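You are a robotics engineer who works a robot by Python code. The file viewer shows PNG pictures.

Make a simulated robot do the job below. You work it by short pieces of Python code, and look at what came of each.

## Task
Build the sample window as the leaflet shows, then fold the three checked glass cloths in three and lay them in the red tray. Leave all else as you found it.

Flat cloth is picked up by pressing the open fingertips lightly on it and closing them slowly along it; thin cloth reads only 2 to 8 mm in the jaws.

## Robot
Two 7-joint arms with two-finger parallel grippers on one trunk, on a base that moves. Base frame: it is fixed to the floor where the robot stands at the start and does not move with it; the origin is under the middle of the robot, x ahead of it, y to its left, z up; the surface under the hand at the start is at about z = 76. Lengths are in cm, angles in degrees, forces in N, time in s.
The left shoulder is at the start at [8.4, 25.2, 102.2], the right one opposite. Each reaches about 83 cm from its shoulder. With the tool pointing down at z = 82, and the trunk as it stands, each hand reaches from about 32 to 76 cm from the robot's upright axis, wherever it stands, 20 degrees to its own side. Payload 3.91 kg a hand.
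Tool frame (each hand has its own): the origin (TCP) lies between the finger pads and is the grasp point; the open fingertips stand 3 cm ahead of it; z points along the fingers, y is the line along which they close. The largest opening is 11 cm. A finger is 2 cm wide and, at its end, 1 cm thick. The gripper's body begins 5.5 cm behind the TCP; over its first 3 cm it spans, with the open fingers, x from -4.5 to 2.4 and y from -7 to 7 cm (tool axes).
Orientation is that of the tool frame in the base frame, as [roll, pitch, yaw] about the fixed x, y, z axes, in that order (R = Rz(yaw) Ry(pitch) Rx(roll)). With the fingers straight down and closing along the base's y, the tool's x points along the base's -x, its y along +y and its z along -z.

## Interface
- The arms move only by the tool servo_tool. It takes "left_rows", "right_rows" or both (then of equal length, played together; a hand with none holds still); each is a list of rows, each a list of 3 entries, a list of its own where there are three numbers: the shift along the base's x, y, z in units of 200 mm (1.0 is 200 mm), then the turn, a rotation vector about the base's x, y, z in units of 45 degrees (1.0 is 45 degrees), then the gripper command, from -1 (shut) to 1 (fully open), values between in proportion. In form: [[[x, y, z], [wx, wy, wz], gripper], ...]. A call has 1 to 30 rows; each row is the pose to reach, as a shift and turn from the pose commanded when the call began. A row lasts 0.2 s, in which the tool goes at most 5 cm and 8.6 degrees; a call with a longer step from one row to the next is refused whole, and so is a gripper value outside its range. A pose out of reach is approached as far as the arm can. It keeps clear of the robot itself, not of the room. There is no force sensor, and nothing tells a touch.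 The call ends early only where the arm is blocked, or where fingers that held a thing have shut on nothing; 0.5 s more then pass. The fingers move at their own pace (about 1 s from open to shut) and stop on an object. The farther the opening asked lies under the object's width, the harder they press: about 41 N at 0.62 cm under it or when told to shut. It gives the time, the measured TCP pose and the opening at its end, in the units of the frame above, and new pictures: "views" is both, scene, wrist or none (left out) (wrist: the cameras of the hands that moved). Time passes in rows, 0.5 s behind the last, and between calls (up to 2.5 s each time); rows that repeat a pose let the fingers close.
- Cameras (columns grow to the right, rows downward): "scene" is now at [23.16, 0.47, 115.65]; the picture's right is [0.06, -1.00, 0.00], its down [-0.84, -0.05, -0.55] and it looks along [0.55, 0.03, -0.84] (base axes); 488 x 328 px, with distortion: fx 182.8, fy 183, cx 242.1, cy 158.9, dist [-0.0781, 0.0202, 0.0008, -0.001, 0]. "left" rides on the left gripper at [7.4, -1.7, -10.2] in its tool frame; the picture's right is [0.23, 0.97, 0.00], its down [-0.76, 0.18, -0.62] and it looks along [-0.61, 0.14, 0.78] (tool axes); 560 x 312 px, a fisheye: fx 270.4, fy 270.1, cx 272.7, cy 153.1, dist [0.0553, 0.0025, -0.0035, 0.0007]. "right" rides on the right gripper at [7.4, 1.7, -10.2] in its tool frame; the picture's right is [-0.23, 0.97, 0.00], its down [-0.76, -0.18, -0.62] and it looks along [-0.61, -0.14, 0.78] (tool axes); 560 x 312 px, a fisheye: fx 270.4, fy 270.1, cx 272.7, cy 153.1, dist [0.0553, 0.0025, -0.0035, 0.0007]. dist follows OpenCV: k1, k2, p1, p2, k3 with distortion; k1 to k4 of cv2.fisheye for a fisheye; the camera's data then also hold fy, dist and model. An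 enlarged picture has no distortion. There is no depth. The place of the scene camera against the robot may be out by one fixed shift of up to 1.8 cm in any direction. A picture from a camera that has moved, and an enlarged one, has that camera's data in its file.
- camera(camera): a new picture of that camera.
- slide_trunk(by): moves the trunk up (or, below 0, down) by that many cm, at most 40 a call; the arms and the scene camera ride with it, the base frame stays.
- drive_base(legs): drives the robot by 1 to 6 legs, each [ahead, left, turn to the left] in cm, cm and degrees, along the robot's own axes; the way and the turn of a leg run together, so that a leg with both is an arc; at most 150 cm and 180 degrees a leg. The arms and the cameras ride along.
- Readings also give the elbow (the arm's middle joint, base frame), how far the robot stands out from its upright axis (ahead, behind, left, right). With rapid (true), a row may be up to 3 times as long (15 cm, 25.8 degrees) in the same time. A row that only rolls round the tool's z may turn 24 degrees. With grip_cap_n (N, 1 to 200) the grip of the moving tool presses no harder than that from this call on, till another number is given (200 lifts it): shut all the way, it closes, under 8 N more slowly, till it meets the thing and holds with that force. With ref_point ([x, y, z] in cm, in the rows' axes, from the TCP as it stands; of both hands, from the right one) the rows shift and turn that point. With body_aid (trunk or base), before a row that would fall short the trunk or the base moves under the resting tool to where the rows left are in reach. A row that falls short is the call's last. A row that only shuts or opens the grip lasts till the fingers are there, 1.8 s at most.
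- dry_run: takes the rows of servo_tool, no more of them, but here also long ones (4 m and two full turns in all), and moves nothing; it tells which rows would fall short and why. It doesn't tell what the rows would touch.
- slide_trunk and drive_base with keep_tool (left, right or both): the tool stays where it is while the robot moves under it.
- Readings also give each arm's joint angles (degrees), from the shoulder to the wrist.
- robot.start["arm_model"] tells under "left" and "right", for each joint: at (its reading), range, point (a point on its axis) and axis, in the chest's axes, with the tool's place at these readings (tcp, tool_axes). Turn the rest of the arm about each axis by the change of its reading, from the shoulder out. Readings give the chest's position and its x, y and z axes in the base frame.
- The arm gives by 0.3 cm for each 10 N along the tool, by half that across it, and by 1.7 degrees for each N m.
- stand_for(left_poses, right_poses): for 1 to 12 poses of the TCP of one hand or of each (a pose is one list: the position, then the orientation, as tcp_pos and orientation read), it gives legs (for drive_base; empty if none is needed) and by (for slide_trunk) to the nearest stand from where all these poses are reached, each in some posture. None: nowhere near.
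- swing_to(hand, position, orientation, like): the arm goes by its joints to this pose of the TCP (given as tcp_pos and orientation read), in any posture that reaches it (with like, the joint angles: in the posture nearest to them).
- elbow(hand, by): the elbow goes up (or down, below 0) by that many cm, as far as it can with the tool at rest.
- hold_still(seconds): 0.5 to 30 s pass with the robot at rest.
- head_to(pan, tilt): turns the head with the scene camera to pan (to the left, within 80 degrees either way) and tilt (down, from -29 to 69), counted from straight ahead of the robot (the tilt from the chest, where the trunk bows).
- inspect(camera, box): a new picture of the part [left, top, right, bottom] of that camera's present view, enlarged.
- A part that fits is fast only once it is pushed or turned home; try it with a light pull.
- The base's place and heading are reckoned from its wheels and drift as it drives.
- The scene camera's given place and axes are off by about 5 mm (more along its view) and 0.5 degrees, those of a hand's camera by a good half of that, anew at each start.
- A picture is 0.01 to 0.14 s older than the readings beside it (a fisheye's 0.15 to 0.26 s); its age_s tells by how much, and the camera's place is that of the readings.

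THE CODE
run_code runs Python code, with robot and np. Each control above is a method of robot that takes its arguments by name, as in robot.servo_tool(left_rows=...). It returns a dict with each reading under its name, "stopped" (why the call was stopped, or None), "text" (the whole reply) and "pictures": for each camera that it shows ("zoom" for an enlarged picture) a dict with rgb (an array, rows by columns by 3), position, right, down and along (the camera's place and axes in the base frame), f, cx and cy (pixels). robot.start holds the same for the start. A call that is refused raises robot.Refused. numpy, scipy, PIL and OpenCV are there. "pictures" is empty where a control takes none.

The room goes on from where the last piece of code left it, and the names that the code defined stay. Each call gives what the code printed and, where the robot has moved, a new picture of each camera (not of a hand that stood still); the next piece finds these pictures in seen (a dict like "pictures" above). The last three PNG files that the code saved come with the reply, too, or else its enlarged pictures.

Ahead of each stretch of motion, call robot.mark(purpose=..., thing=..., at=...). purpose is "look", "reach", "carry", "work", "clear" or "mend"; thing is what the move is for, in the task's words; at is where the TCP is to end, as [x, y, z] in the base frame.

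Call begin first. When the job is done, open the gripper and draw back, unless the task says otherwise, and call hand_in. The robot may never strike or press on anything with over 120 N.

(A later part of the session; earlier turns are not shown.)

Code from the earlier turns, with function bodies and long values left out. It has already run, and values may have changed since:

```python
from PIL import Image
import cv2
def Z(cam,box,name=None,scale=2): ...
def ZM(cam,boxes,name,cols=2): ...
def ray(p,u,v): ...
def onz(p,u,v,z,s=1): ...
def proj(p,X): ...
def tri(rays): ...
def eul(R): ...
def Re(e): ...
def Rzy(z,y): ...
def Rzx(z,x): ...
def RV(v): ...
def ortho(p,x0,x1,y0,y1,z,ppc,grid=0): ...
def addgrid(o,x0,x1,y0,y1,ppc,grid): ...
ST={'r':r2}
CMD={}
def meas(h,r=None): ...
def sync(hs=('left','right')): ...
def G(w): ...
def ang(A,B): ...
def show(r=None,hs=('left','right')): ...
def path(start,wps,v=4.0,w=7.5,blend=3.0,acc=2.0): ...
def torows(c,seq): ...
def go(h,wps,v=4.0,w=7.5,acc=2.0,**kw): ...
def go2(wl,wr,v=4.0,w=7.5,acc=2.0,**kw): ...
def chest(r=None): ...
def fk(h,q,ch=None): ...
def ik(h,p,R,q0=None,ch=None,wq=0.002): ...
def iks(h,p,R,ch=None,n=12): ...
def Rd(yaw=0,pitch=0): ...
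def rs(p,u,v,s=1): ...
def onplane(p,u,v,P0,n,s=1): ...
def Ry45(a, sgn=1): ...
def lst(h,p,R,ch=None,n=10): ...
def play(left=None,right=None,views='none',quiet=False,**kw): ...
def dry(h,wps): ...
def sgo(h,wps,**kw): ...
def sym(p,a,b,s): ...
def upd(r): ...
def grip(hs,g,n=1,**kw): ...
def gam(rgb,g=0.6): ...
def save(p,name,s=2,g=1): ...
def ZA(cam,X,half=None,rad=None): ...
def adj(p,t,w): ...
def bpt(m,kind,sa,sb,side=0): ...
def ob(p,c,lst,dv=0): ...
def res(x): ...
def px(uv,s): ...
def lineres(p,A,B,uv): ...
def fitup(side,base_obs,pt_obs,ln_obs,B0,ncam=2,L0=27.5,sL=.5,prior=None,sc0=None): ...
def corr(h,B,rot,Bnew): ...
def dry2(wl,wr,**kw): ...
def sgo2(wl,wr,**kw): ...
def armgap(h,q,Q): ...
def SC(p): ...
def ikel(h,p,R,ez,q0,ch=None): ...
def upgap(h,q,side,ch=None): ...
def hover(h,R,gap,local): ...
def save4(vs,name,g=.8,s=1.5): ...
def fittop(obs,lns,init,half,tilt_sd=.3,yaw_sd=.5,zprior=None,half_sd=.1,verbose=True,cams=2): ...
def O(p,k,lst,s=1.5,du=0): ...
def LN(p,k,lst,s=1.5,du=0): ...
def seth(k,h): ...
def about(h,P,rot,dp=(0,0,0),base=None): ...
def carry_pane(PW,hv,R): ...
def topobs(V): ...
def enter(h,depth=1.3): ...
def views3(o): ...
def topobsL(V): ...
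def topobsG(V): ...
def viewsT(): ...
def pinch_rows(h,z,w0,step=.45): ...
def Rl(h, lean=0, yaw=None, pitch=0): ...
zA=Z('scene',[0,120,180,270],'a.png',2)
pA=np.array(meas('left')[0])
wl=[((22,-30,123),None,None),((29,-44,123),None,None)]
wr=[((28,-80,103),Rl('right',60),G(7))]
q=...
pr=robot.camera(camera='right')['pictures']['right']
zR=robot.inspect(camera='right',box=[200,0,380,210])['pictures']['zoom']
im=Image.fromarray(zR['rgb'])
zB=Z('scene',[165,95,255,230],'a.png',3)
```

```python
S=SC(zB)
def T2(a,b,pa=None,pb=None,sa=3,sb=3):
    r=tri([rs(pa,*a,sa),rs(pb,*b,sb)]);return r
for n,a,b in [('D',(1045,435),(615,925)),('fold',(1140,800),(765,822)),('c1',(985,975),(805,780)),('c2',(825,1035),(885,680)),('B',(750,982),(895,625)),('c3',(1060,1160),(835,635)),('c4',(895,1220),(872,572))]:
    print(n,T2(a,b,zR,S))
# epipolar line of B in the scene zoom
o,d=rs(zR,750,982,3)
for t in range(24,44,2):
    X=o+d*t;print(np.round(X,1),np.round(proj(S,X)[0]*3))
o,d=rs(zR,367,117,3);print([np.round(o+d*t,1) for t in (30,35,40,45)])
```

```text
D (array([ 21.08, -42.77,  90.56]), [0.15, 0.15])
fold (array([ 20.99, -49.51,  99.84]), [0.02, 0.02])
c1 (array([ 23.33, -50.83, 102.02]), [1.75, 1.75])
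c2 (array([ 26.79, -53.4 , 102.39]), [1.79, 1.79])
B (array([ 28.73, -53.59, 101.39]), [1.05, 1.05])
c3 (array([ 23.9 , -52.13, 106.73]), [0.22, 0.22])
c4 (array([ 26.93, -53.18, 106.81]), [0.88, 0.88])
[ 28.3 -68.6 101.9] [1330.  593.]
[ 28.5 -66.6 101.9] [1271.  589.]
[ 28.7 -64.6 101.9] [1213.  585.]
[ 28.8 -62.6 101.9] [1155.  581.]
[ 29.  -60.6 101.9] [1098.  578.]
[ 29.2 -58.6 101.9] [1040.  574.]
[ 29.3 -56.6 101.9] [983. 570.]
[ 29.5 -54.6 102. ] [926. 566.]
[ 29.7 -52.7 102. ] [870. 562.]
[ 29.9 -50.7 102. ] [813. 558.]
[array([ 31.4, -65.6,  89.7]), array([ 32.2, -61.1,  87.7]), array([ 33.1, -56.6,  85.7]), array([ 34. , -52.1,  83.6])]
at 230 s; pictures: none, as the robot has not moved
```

```python
for n,a,b in [('c1',(985,975),(885,678)),('c3',(1060,1160),(835,635)),('c0',(1115,920),(805,780)),('c5',(1085,1330),(755,555)),('c6',(950,1390),(820,420)),('c7',(1010,1540),(770,370)),('d1',(975,520),(655,850)),('d2',(875,470),(735,815))]:
    print(n,T2(a,b,zR,S))
zA2=SC(zA); 
# earlier picture: the hand stood at pA with the same orientation
sh=np.array(meas('left')[0])-pA
zA3=dict(zA2);zA3['position']=np.array(zA2['position'])+sh
for n,a,b in [('C',(367,117),(608,402)),('D',(1045,435),(340,572))]:
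    print(n,T2(a,b,zR,zA3,3,2))
o,d=rs(zR,750,982,3)
for t in range(34,44,1):
    X=o+d*t;print(np.round(X,1),np.round(proj(zA3,X)[0]*2))
```

```text
c1 (array([ 24.82, -53.36, 102.66]), [0.18, 0.18])
c3 (array([ 23.9 , -52.13, 106.73]), [0.22, 0.22])
c0 (array([ 21.74, -50.93, 102.06]), [0.34, 0.34])
c5 (array([ 23.9 , -50.29, 110.77]), [0.24, 0.24])
c6 (array([ 27.42, -51.82, 111.57]), [0.27, 0.27])
c7 (array([ 26.46, -50.96, 115.1 ]), [0.11, 0.11])
d1 (array([ 23.18, -44.3 ,  92.43]), [0.16, 0.16])
d2 (array([ 25.23, -46.91,  91.33]), [0.03, 0.03])
C (array([ 35.38, -46.45,  81.24]), [0.38, 0.38])
D (array([ 21.04, -41.22,  90.25]), [0.28, 0.28])
[ 29.2 -58.6 101.9] [584. 362.]
[ 29.3 -57.6 101.9] [567. 361.]
[ 29.3 -56.6 101.9] [550. 359.]
[ 29.4 -55.6 102. ] [533. 358.]
[ 29.5 -54.6 102. ] [515. 357.]
[ 29.6 -53.6 102. ] [498. 355.]
[ 29.7 -52.7 102. ] [481. 354.]
[ 29.8 -51.7 102. ] [464. 352.]
[ 29.9 -50.7 102. ] [447. 351.]
[ 30.  -49.7 102. ] [430. 350.]
at 230 s; pictures: none, as the robot has not moved
```

```python
q=ST['r']['left_joint angles']
for pos,R in [((31,-46,123),Rd(-170)),((31,-46,123),Rd(-175)@np.eye(3)),((31,-46,123),RV([-15,0,0])@Rd(-175))]:
    qq,e=ik('left',np.array(pos),R,q);print(np.round(qq),round(e,2),np.round(fk('left',qq)[2][3]))
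q=ST['r']['right_joint angles']
for pos,R in [((26,-64,101),Rl('right',90)),((26,-50,101),Rl('right',90)),((26,-50,101),RV([0,0,15])@Rl('right',90)),((30,-66,120),Rl('right',10))]:
    q,e=ik('right',np.array(pos),R,q);print(np.round(q),round(e,2),np.round(fk('right',q)[2][3]))
wl=[((32,-45.7,123),RV([-10,0,0])@Rd(-178),None)]
wr=[((27.5,-67,102),RV([0,0,10])@Rl('right',85),G(5))]
print(dry2(wl,wr))
```

```text
[ 125.   26.  -83.   96.  111. -103.  -96.] 0.0 [ 20. -18. 134.]
[ 125.   26.  -83.   96.  110. -103. -101.] 0.0 [ 20. -18. 134.]
[ 120.   33.  -78.  101.  112.  -93. -102.] 0.0 [ 19. -14. 131.]
[ 29.  37. -28. 110. 121. -56. -75.] 0.0 [ -0. -99.  97.]
[ 37.  21. -43. 107. 103. -45. -65.] 0.0 [  5. -90.  94.]
[ 43.  17. -42.  96. 114. -62. -73.] 0.0 [  8. -88.  95.]
[ 100.   28.  -55.  105.   97. -113.  -12.] 0.0 [ 21. -94. 122.]
True
at 231 s; pictures: scene
```

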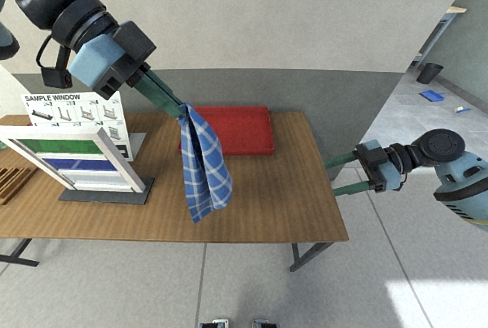

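```python
robot.mark(purpose='reach',thing='second corner of the blue glass cloth',at=[27.5,-67,102])
go2(wl,wr,v=3.5,w=7)
def look2(cam,boxc,boxs,k=2):
    global zR,S
    zR=robot.inspect(camera=cam,box=boxc)['pictures']['zoom'];save(zR,'b.png',k)
    S=SC(robot.inspect(camera='scene',box=boxs)['pictures']['zoom']);save(S,'a.png',3)
look2('right',[180,0,380,210],[165,95,270,230])
```

```text
left [ 31.96 -45.58 122.98] [169.8   0.4   2. ] w 0.23 err [-0.04  0.12 -0.02] [-0.21  0.05  0.03] q [119.4, 30.0, -76.7, 97.2, 109.3, -98.7, -105.6] elb [20.09, -15.7, 131.2]
right [ 27.5  -66.93 102.01] [178.2  85.  -81.7] w 5.02 err [0.   0.07 0.01] [-0.02  0.15  0.09] q [38.2, 38.4, -29.9, 102.3, 125.2, -70.3, -74.8] elb [3.69, -99.71, 99.2]
at 236 s; pictures: scene, right, left, b.png, a.png
```

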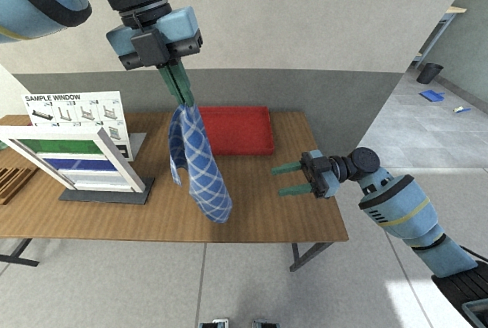

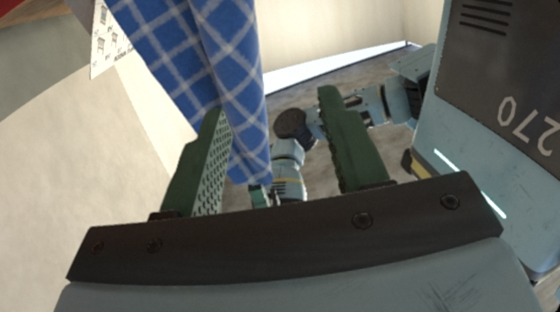

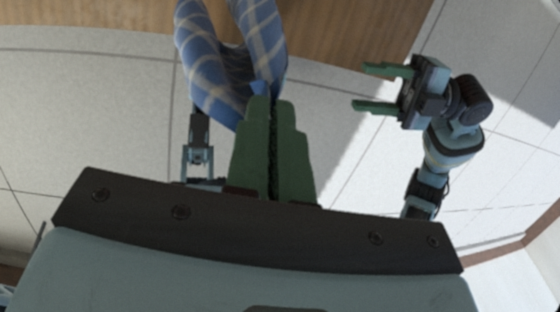

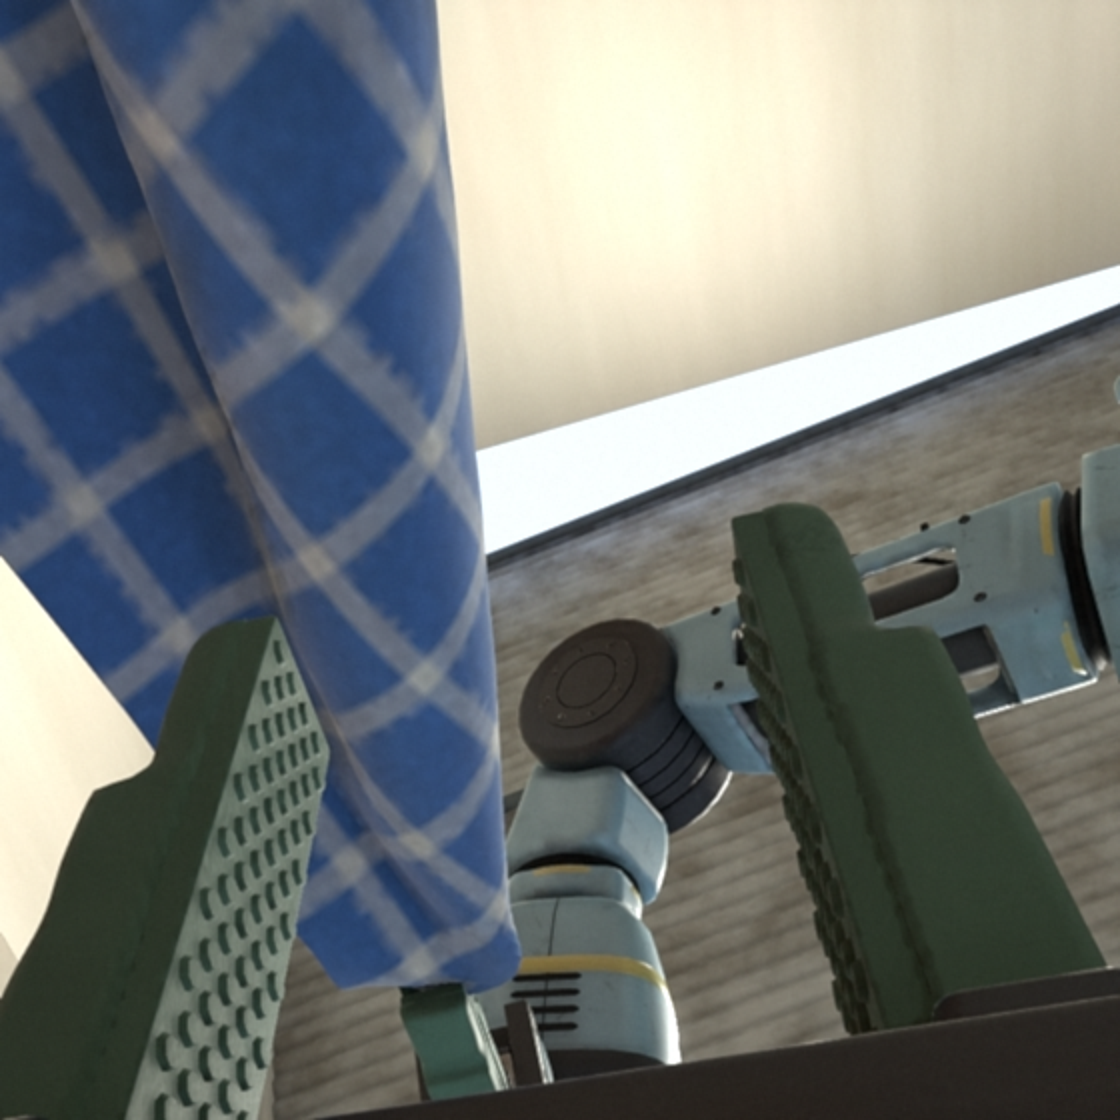

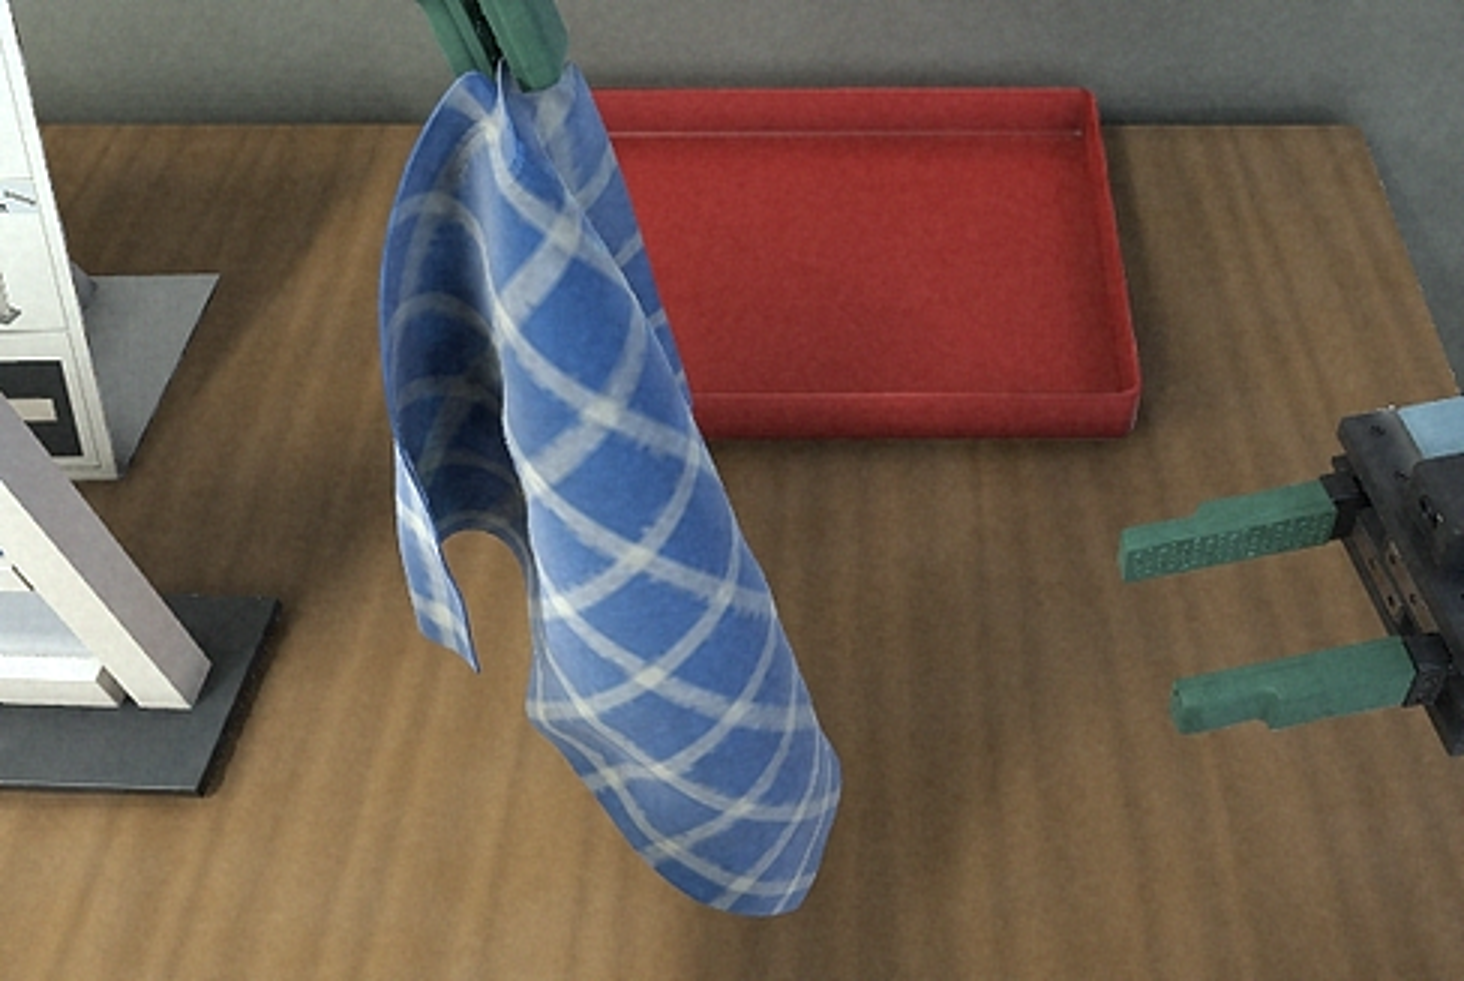

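```python
zL=robot.inspect(camera='left',box=[150,0,330,180])['pictures']['zoom'];save(zL,'b.png',2)
P0=meas('left')[0]+meas('left')[1][:,2]*3;print(P0)
for n,(u,v),L in [('B',(530,710),20.8),('D',(477,672),31.5),('e1',(500,320),6.5),('e2',(530,480),11),('e3',(550,610),15.3)]:
    o,d=rs(S,u,v,3)
    ts=np.arange(20,80,.1);X=o+ts[:,None]*d;dd=np.linalg.norm(X-P0,axis=1)
    i=np.where((dd[:-1]<L)&(dd[1:]>=L))[0];print(n,np.round(X[i],1),dd.min().round(1))
```

```text
[ 31.96 -46.11 120.03]
B [[ 24.5 -43.3 100.9]] 16.0
D [[ 32.6 -37.   89.9]] 15.1
e1 [[ 28.8 -44.7 114.5]] 6.2
e2 [[ 26.3 -45.1 110.7]] 10.3
e3 [[ 24.6 -45.1 106.7]] 13.6
at 239 s; pictures: b.png
```

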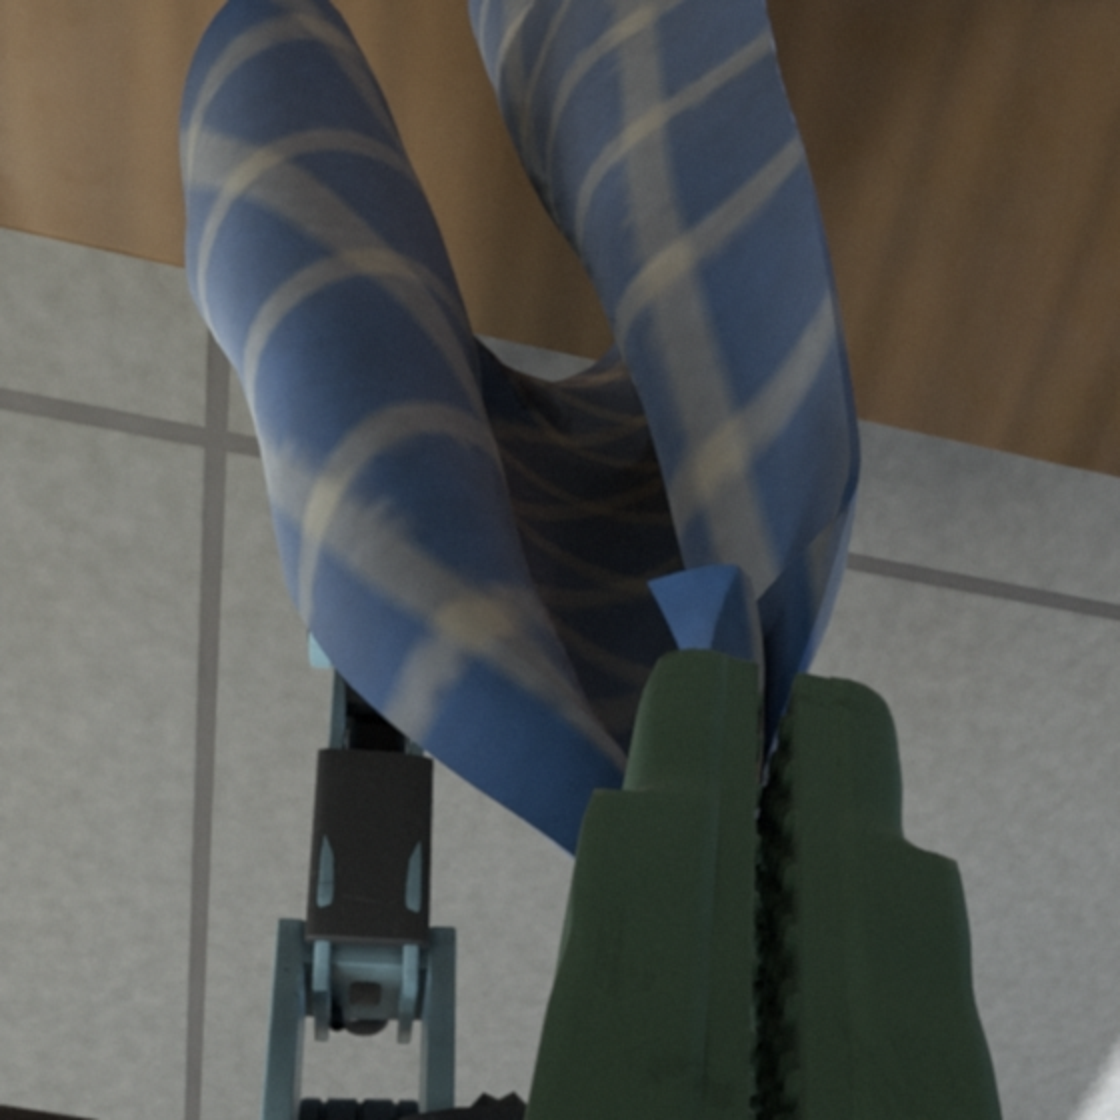

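```python
o,d=rs(S,477,672,3);ts=np.arange(20,80,.1);X=o+ts[:,None]*d;dd=np.linalg.norm(X-P0,axis=1);print(X[np.where((dd[:-1]<20.8)&(dd[1:]>=20.8))[0]])
Rn=RV([0,0,80])@CMD['left'][1]
print(ik('left',np.array([33,-45,123]),Rn))
robot.mark(purpose='reach',thing='second corner of the blue glass cloth',at=[33,-45,123])
sgo('left',[((33,-45,123),Rn,None)],w=6,acc=3)
look2('right',[180,0,380,210],[165,95,270,230])
```

```text
[[ 26.05 -41.13 100.73]]
(array([127.35,  29.1 , -85.93, 100.52, 103.46, -96.35, -24.76]), 0.0013884301025729126)
left [ 32.99 -44.91 122.97] [169.7   0.5  82.1] w 0.23 err [-0.01  0.09 -0.03] [-0.19 -0.28  0.13] q [128.4, 29.4, -87.1, 100.9, 104.0, -95.3, -24.8] elb [18.9, -16.12, 135.21]
at 244 s; pictures: scene, left, b.png, a.png
```

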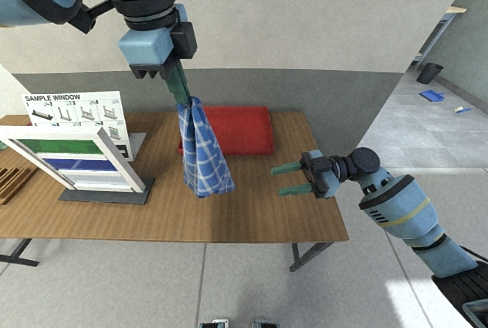

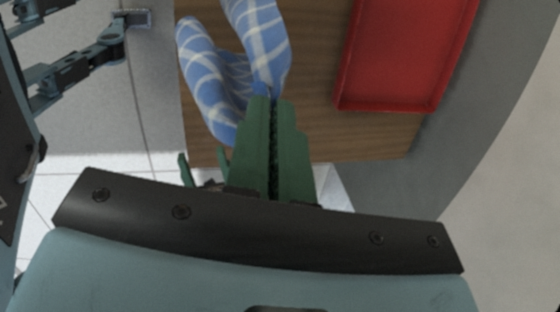

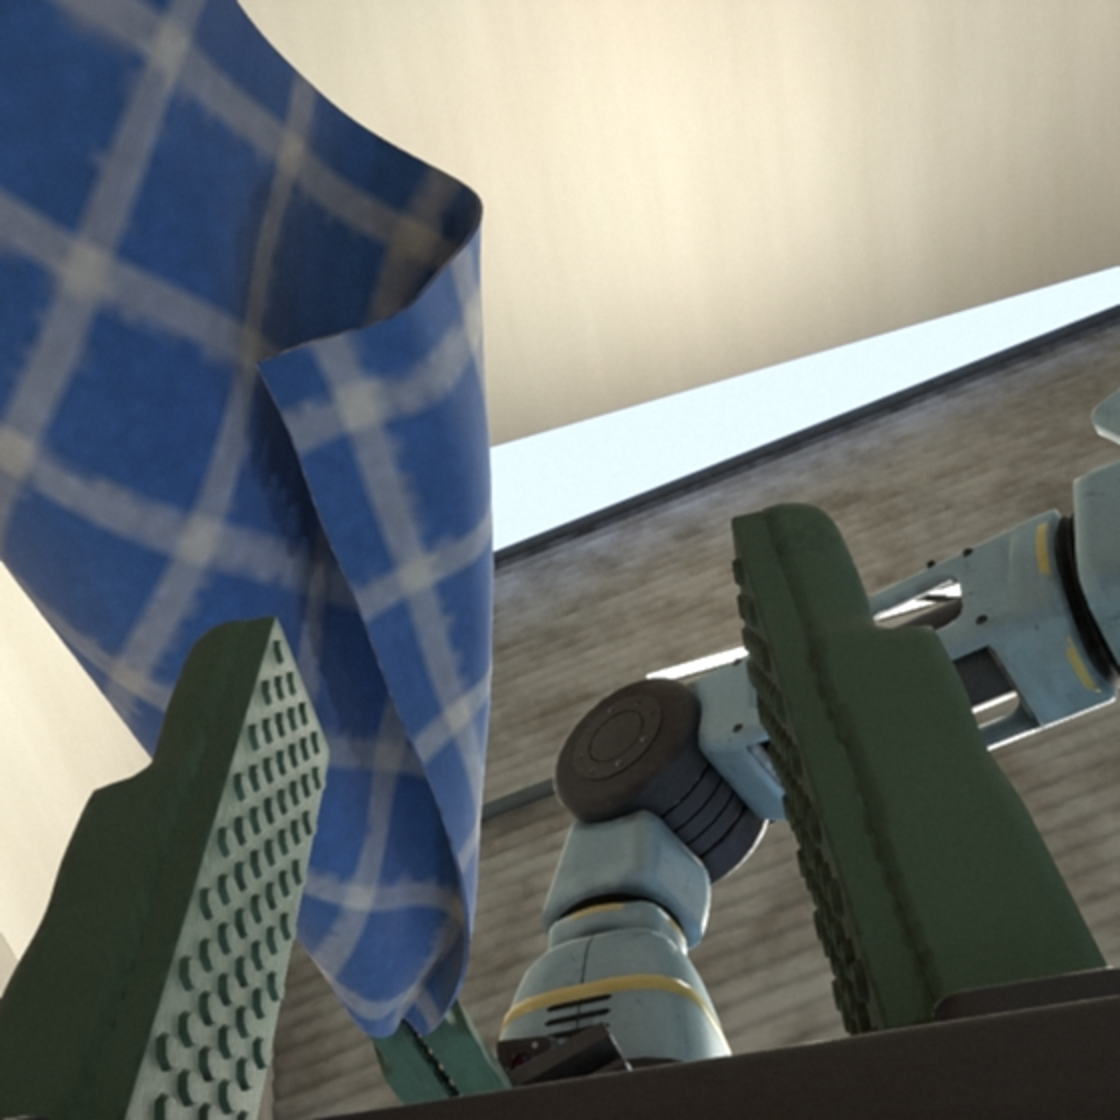

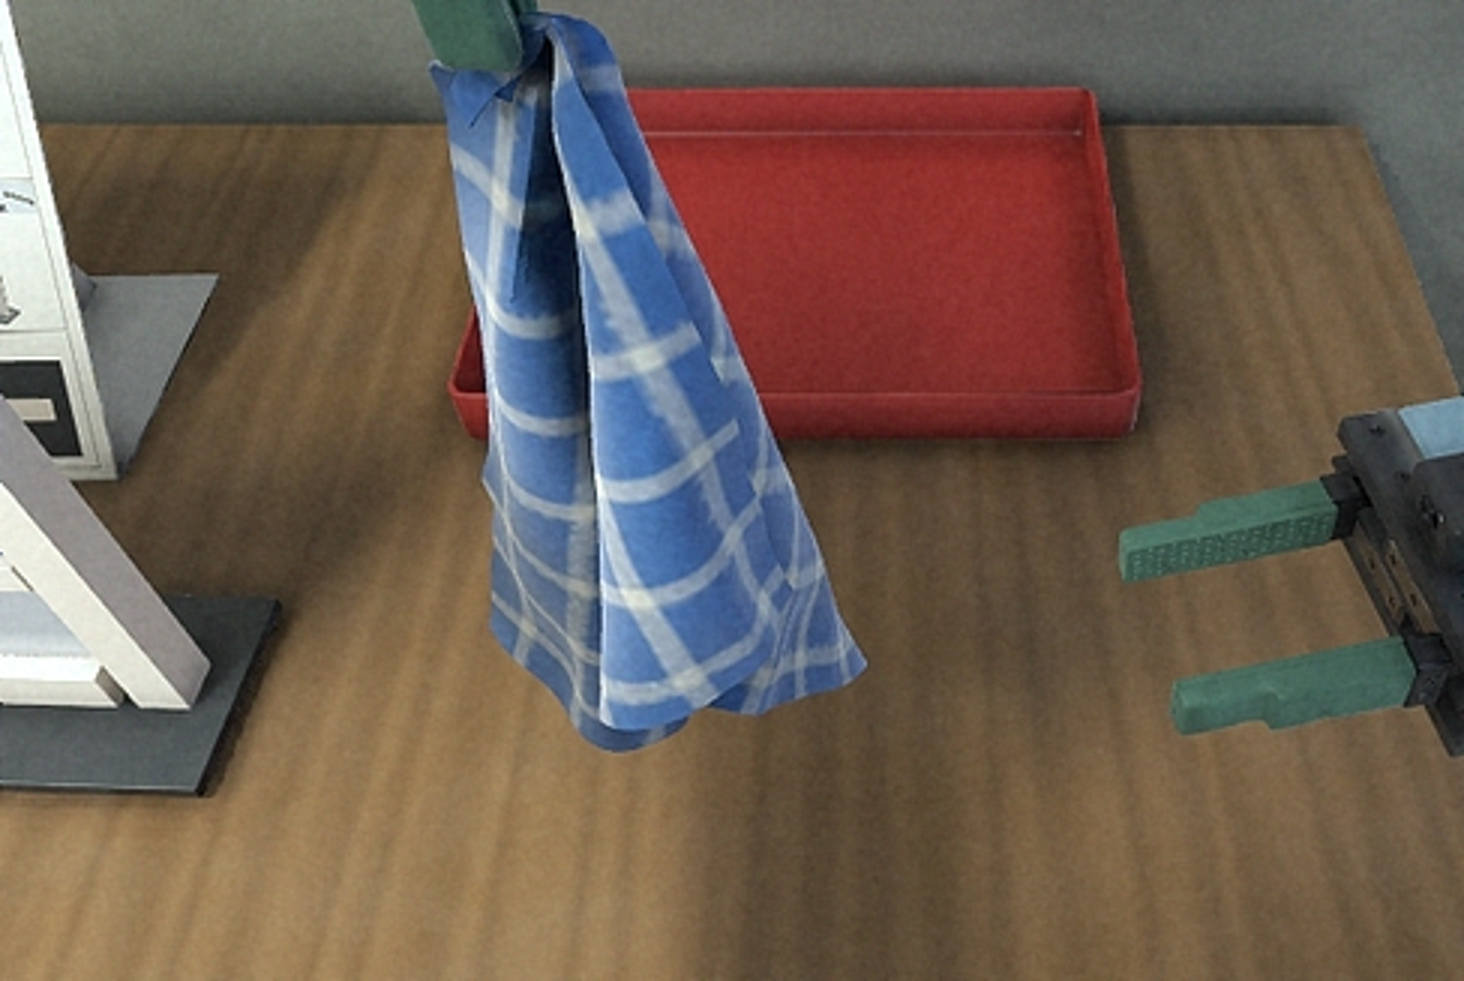

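```python
for n,a,b in [('B',(258,363),(792,590)),('c2',(362,402),(768,612)),('c1',(475,325),(700,690)),('c4',(412,577),(735,543)),('e4',(365,610),(758,500)),('c6',(455,720),(700,462)),('e6',(415,750),(738,427)),('fold',(480,205),(607,722)),('body1',(88,270),(830,655)),('body2',(290,150),(770,665))]:
    print(n,T2(a,b,zR,S,2,3))
S4=SC(robot.inspect(camera='scene',box=[200,155,245,200])['pictures']['zoom']);save(S4,'a.png',3)
```

```text
B (array([ 29.86, -51.66, 100.22]), [0.09, 0.09])
c2 (array([ 28.1 , -51.02, 101.55]), [0.16, 0.16])
c1 (array([ 25.3 , -48.88, 101.13]), [0.18, 0.18])
c4 (array([ 28.11, -50.34, 105.61]), [0.21, 0.21])
e4 (array([ 29.43, -50.98, 105.92]), [0.05, 0.05])
c6 (array([ 28.11, -49.73, 109.65]), [0.22, 0.22])
e6 (array([ 29.31, -50.74, 109.7 ]), [0.1, 0.1])
fold (array([ 24.61, -45.56,  99.47]), [0.2, 0.2])
body1 (array([ 30.77, -53.13,  97.  ]), [1.52, 1.52])
body2 (array([ 28.33, -50.67,  97.09]), [0.16, 0.16])
at 246 s; pictures: a.png
```

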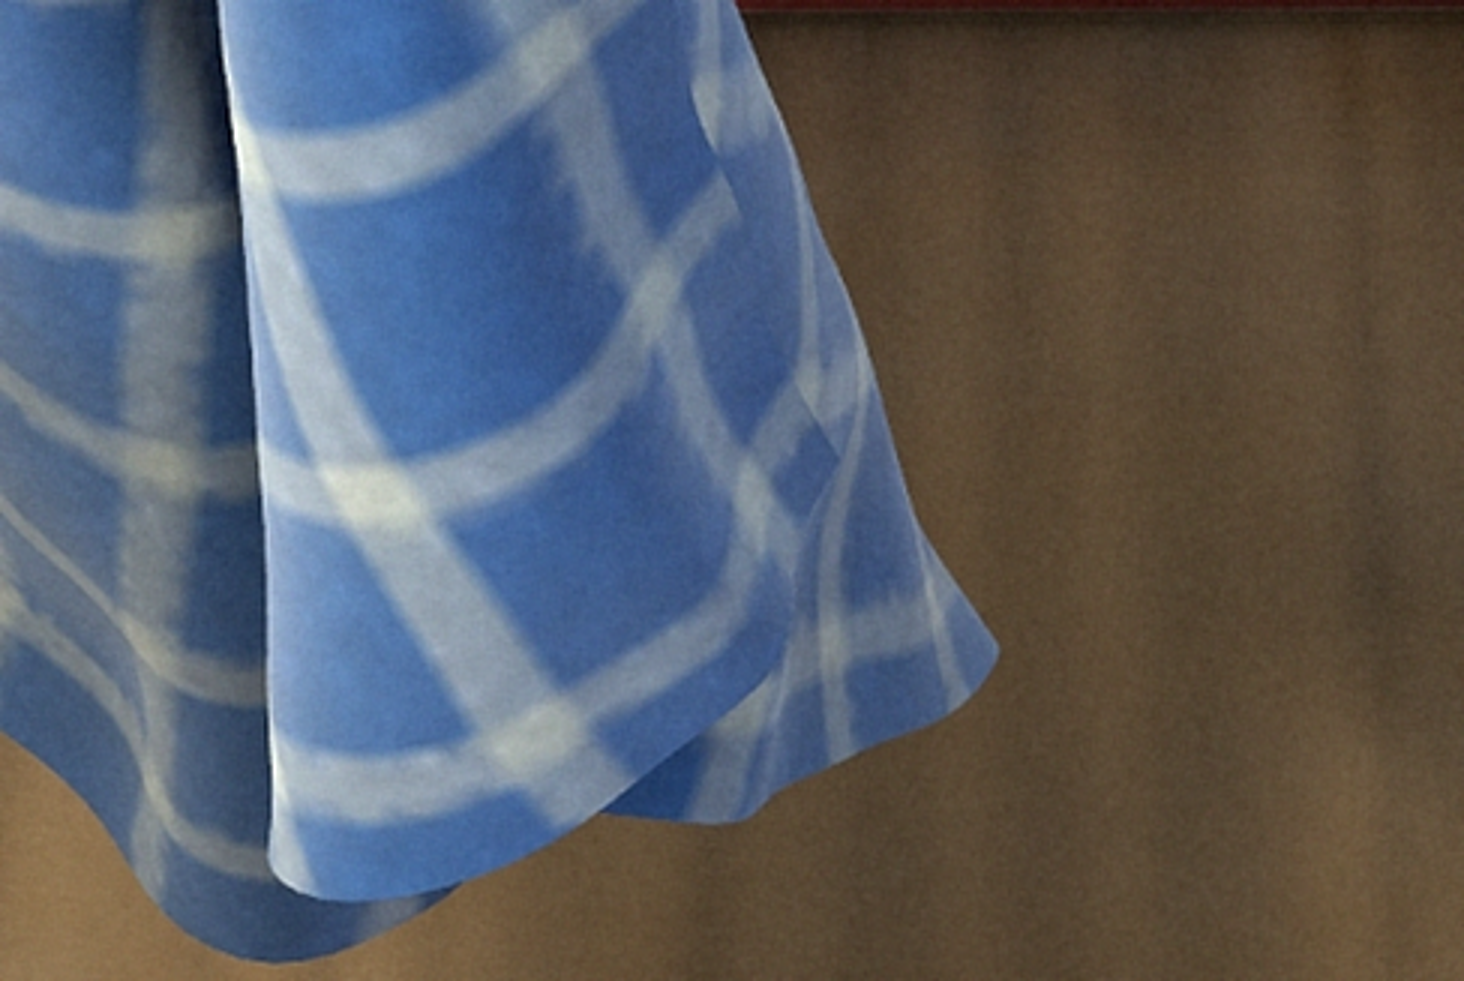

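```python
def epi(pa,pts,sa,pb,sb,name,t0=15,t1=45,step=1):
    im=cv2.resize(pb['rgb'],None,fx=sb,fy=sb,interpolation=cv2.INTER_CUBIC).copy()
    cols=[(255,0,0),(0,255,0),(255,255,0),(255,0,255),(0,255,255),(255,128,0),(255,255,255),(0,0,0)]
    for k,(u,v) in enumerate(pts):
        o,d=rs(pa,u,v,sa)
        for t in np.arange(t0,t1,step):
            w=(proj(pb,o+d*t)[0]+.5)*sb-.5
            if np.abs(w).max()<5000:
                cv2.circle(im,tuple(int(x) for x in w),3,cols[k%8],-1)
                if int(t)%2==0: cv2.putText(im,str(int(t)),(int(w[0])-8,int(w[1])-8),0,.45,cols[k%8],1)
    Image.fromarray(im).save(name)
pts=[(250,350),(290,150),(88,270),(410,240),(200,540),(170,40),(10,455)]
epi(zR,pts,2,S4,3,'a.png',22,36)
for u,v in pts:
    o,d=rs(zR,u,v,2);print((u,v),[np.round(o+d*t,1).tolist() for t in (26,28,30,32)])
```

```text
(250, 350) [[29.9, -52.4, 99.9], [30.1, -50.4, 100.2], [30.3, -48.5, 100.5], [30.4, -46.5, 100.9]]
(290, 150) [[28.2, -52.0, 96.9], [28.2, -50.0, 97.0], [28.2, -48.0, 97.1], [28.3, -46.0, 97.2]]
(88, 270) [[32.2, -52.4, 97.9], [32.6, -50.5, 98.0], [32.9, -48.5, 98.2], [33.3, -46.6, 98.4]]
(410, 240) [[26.5, -52.2, 98.8], [26.4, -50.2, 99.1], [26.3, -48.2, 99.3], [26.2, -46.2, 99.6]]
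(200, 540) [[31.9, -53.3, 102.8], [32.3, -51.4, 103.3], [32.6, -49.5, 103.9], [32.9, -47.6, 104.4]]
(170, 40) [[29.6, -52.0, 94.9], [29.7, -50.0, 94.9], [29.9, -48.0, 94.8], [30.0, -46.0, 94.7]]
(10, 455) [[34.6, -53.3, 100.3], [35.2, -51.4, 100.7], [35.7, -49.5, 101.1], [36.2, -47.7, 101.4]]
at 246 s; pictures: a.png
```

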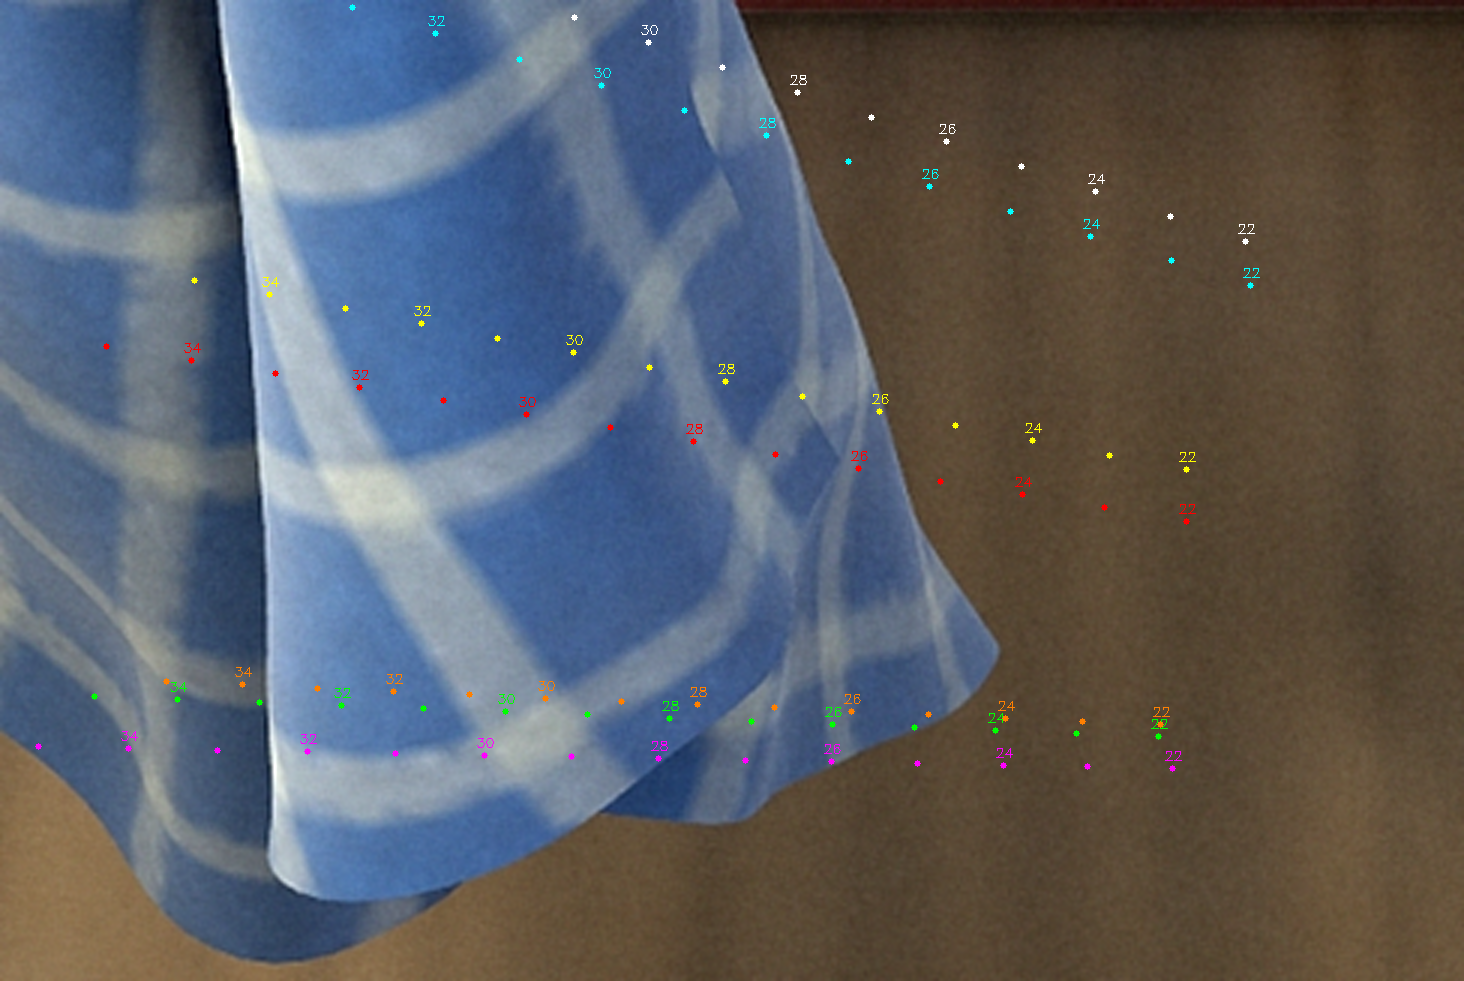

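```python
pL,RL=CMD['left'][:2];P0=pL+3*RL[:,2]
D=RV([0,0,-25]);rot=lambda X:P0+D@(np.array(X)-P0)
B=rot([29.86,-51.66,100.22]);c2=rot([28.1,-51.02,101.55]);c1=rot([25.3,-48.88,101.13]);e4=rot([29.43,-50.98,105.92]);bd=rot([32.4,-50.8,103.5])
print(B,c2,c1,e4,bd)
Rg=RV([0,0,15])@Rl('right',88);zg=Rg[:,2];print(Rg)
tip=c2+np.array([0,0,.7])+Rg[:,1]*0
pre=np.array([c2[0],c2[1],102.3])-zg*(3+5.0)
print(pre)
robot.mark(purpose='reach',thing='second corner of the blue glass cloth',at=list(np.round(pre,1)))
pn,Rn=about('left',P0,[0,0,-25])
sgo2([(pn,Rn,None,.5)],[(pre,Rg,G(4.5),.5)],acc=3)
look2('right',[180,0,380,210],[190,150,250,205])
```

```text
[ 27.43 -49.5  100.22] [ 26.1  -48.18 101.55] [ 24.47 -45.05 101.13] [ 27.32 -48.7  105.92] [ 30.09 -49.79 103.5 ]
[[ 0.01 -0.97 -0.26]
 [-0.03 -0.26  0.97]
 [-1.    0.   -0.03]]
[ 28.17 -55.9  102.58]
left [ 33.1  -44.74 122.92] [169.9   0.3  56.9] w 0.23 err [ 0.01  0.05 -0.08] [-0.02 -0.11 -0.07] q [125.5, 31.1, -83.9, 100.5, 104.7, -94.8, -50.9] elb [19.0, -15.21, 133.8]
right [ 28.14 -55.85 102.6 ] [-179.2   87.8  -74.2] w 4.71 err [-0.03  0.05  0.02] [-0.19 -0.08  0.  ] q [45.8, 24.2, -39.2, 96.7, 119.0, -66.9, -72.2] elb [8.61, -92.08, 97.4]
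at 249 s; pictures: scene, right, left, b.png, a.png
```

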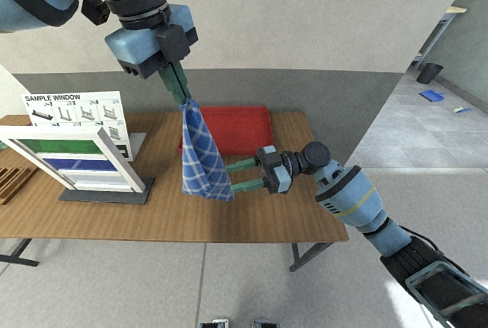

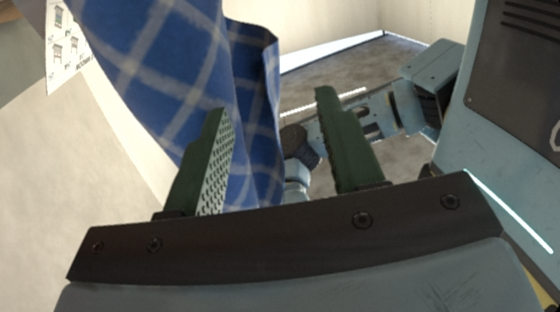

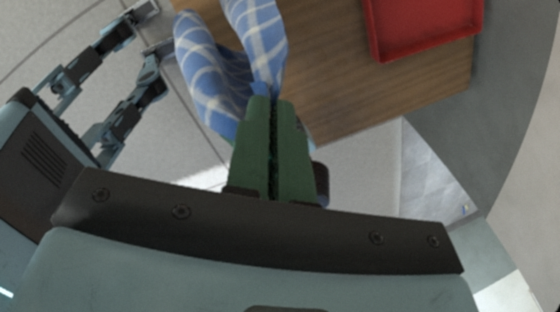

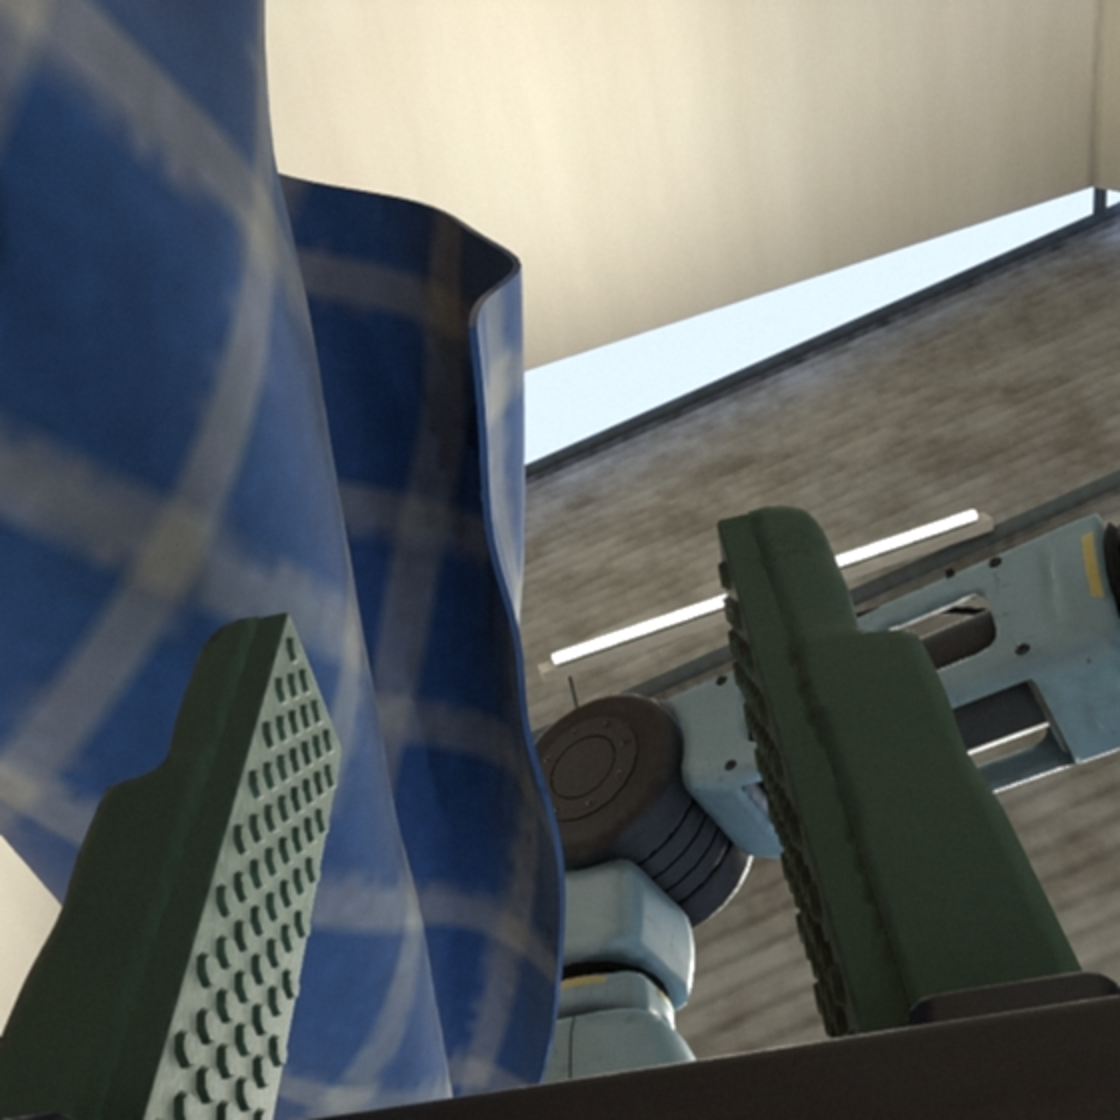

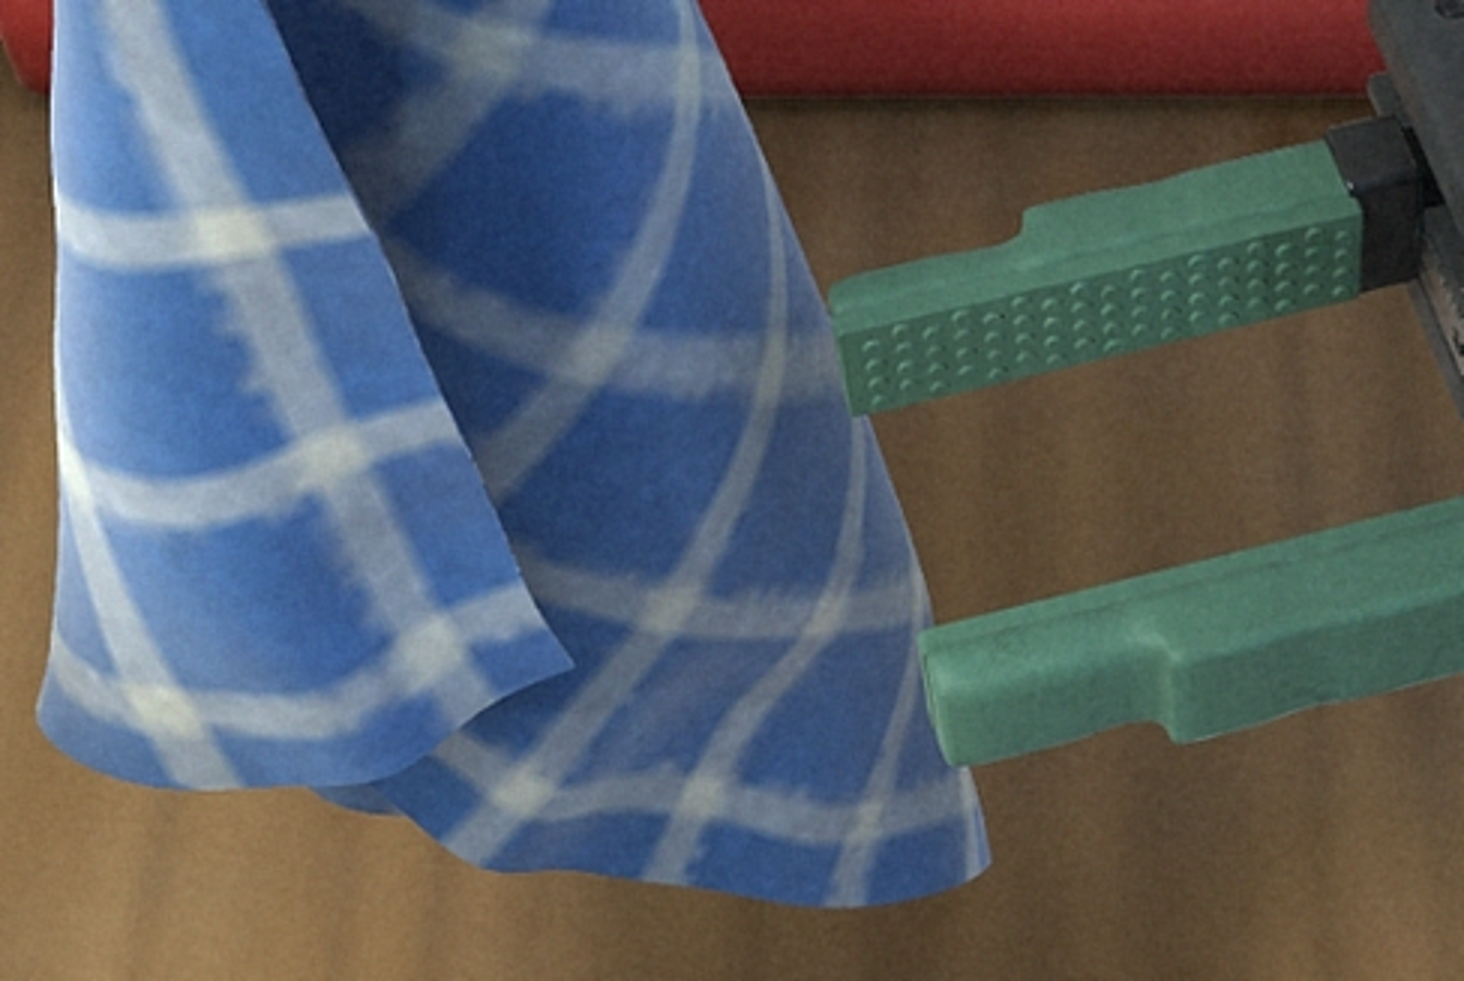

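```python
pr,Rr=meas('right')
for n,a,b in [('B',(475,320),(574,665)),('c2',(503,385),(432,655)),('e4',(505,590),(452,420)),('bd',(175,550),(600,352)),('bd2',(262,225),(672,610))]:
    X,e=T2(a,b,zR,S,2,3);print(n,X,e,'tool',np.round(Rr.T@(X-pr),2))
for a in [(340,500),(300,270),(522,400)]:
    o,d=rs(zR,*a,2);print(a,[np.round(Rr.T@(o+d*t-pr),1).tolist() for t in (18,20,22)])
```

```text
B [ 26.34 -48.3  100.15] [0.14, 0.14] tool [ 2.15 -0.21  7.85]
c2 [ 25.78 -46.63 101.55] [0.03, 0.03] tool [ 0.68 -0.1   9.55]
e4 [ 26.91 -47.21 104.78] [0.39, 0.39] tool [-2.51 -1.05  8.57]
bd [ 31.03 -48.44 101.69] [0.19, 0.19] tool [ 0.67 -4.71  6.44]
bd2 [ 28.66 -49.24  98.08] [0.03, 0.03] tool [ 4.27 -2.21  6.42]
(340, 500) [[0.9, -2.3, 6.1], [0.1, -2.7, 7.9], [-0.6, -3.2, 9.7]]
(300, 270) [[3.6, -2.0, 7.0], [3.2, -2.4, 8.9], [2.7, -2.8, 10.8]]
(522, 400) [[1.4, 0.4, 6.7], [0.7, 0.2, 8.6], [0.1, 0.1, 10.5]]
at 249 s; pictures: none, as the robot has not moved
```

```python
tg=pr+Rr@np.array([0.4,-0.25,7.8]);print(tg)
robot.mark(purpose='reach',thing='second corner of the blue glass cloth',at=list(np.round(tg,1)))
go('right',[(pr+Rr@np.array([0.2,-0.2,3]),None,G(2.7),.5),(tg,None,G(2.7),.4)])
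grip(['right'],-1,n=2)
look2('right',[180,0,380,210],[190,150,250,205])
```

```text
[ 26.37 -48.27 101.9 ]
right [ 26.39 -48.23 101.93] [-178.7   87.9  -73.7] w 2.7 err [0.02 0.04 0.03] [-0.08 -0.07  0.  ] q [46.8, 16.6, -45.6, 96.1, 112.3, -59.7, -69.7] elb [9.59, -87.71, 96.3]
right [ 26.39 -48.23 101.92] [-178.5   87.9  -73.5] w 0.0 err [0.02 0.04 0.02] [-0.08 -0.08  0.  ] q [46.8, 16.6, -45.6, 96.1, 112.3, -59.6, -69.7] elb [9.59, -87.71, 96.3]
at 253 s; pictures: scene, right, b.png, a.png
```

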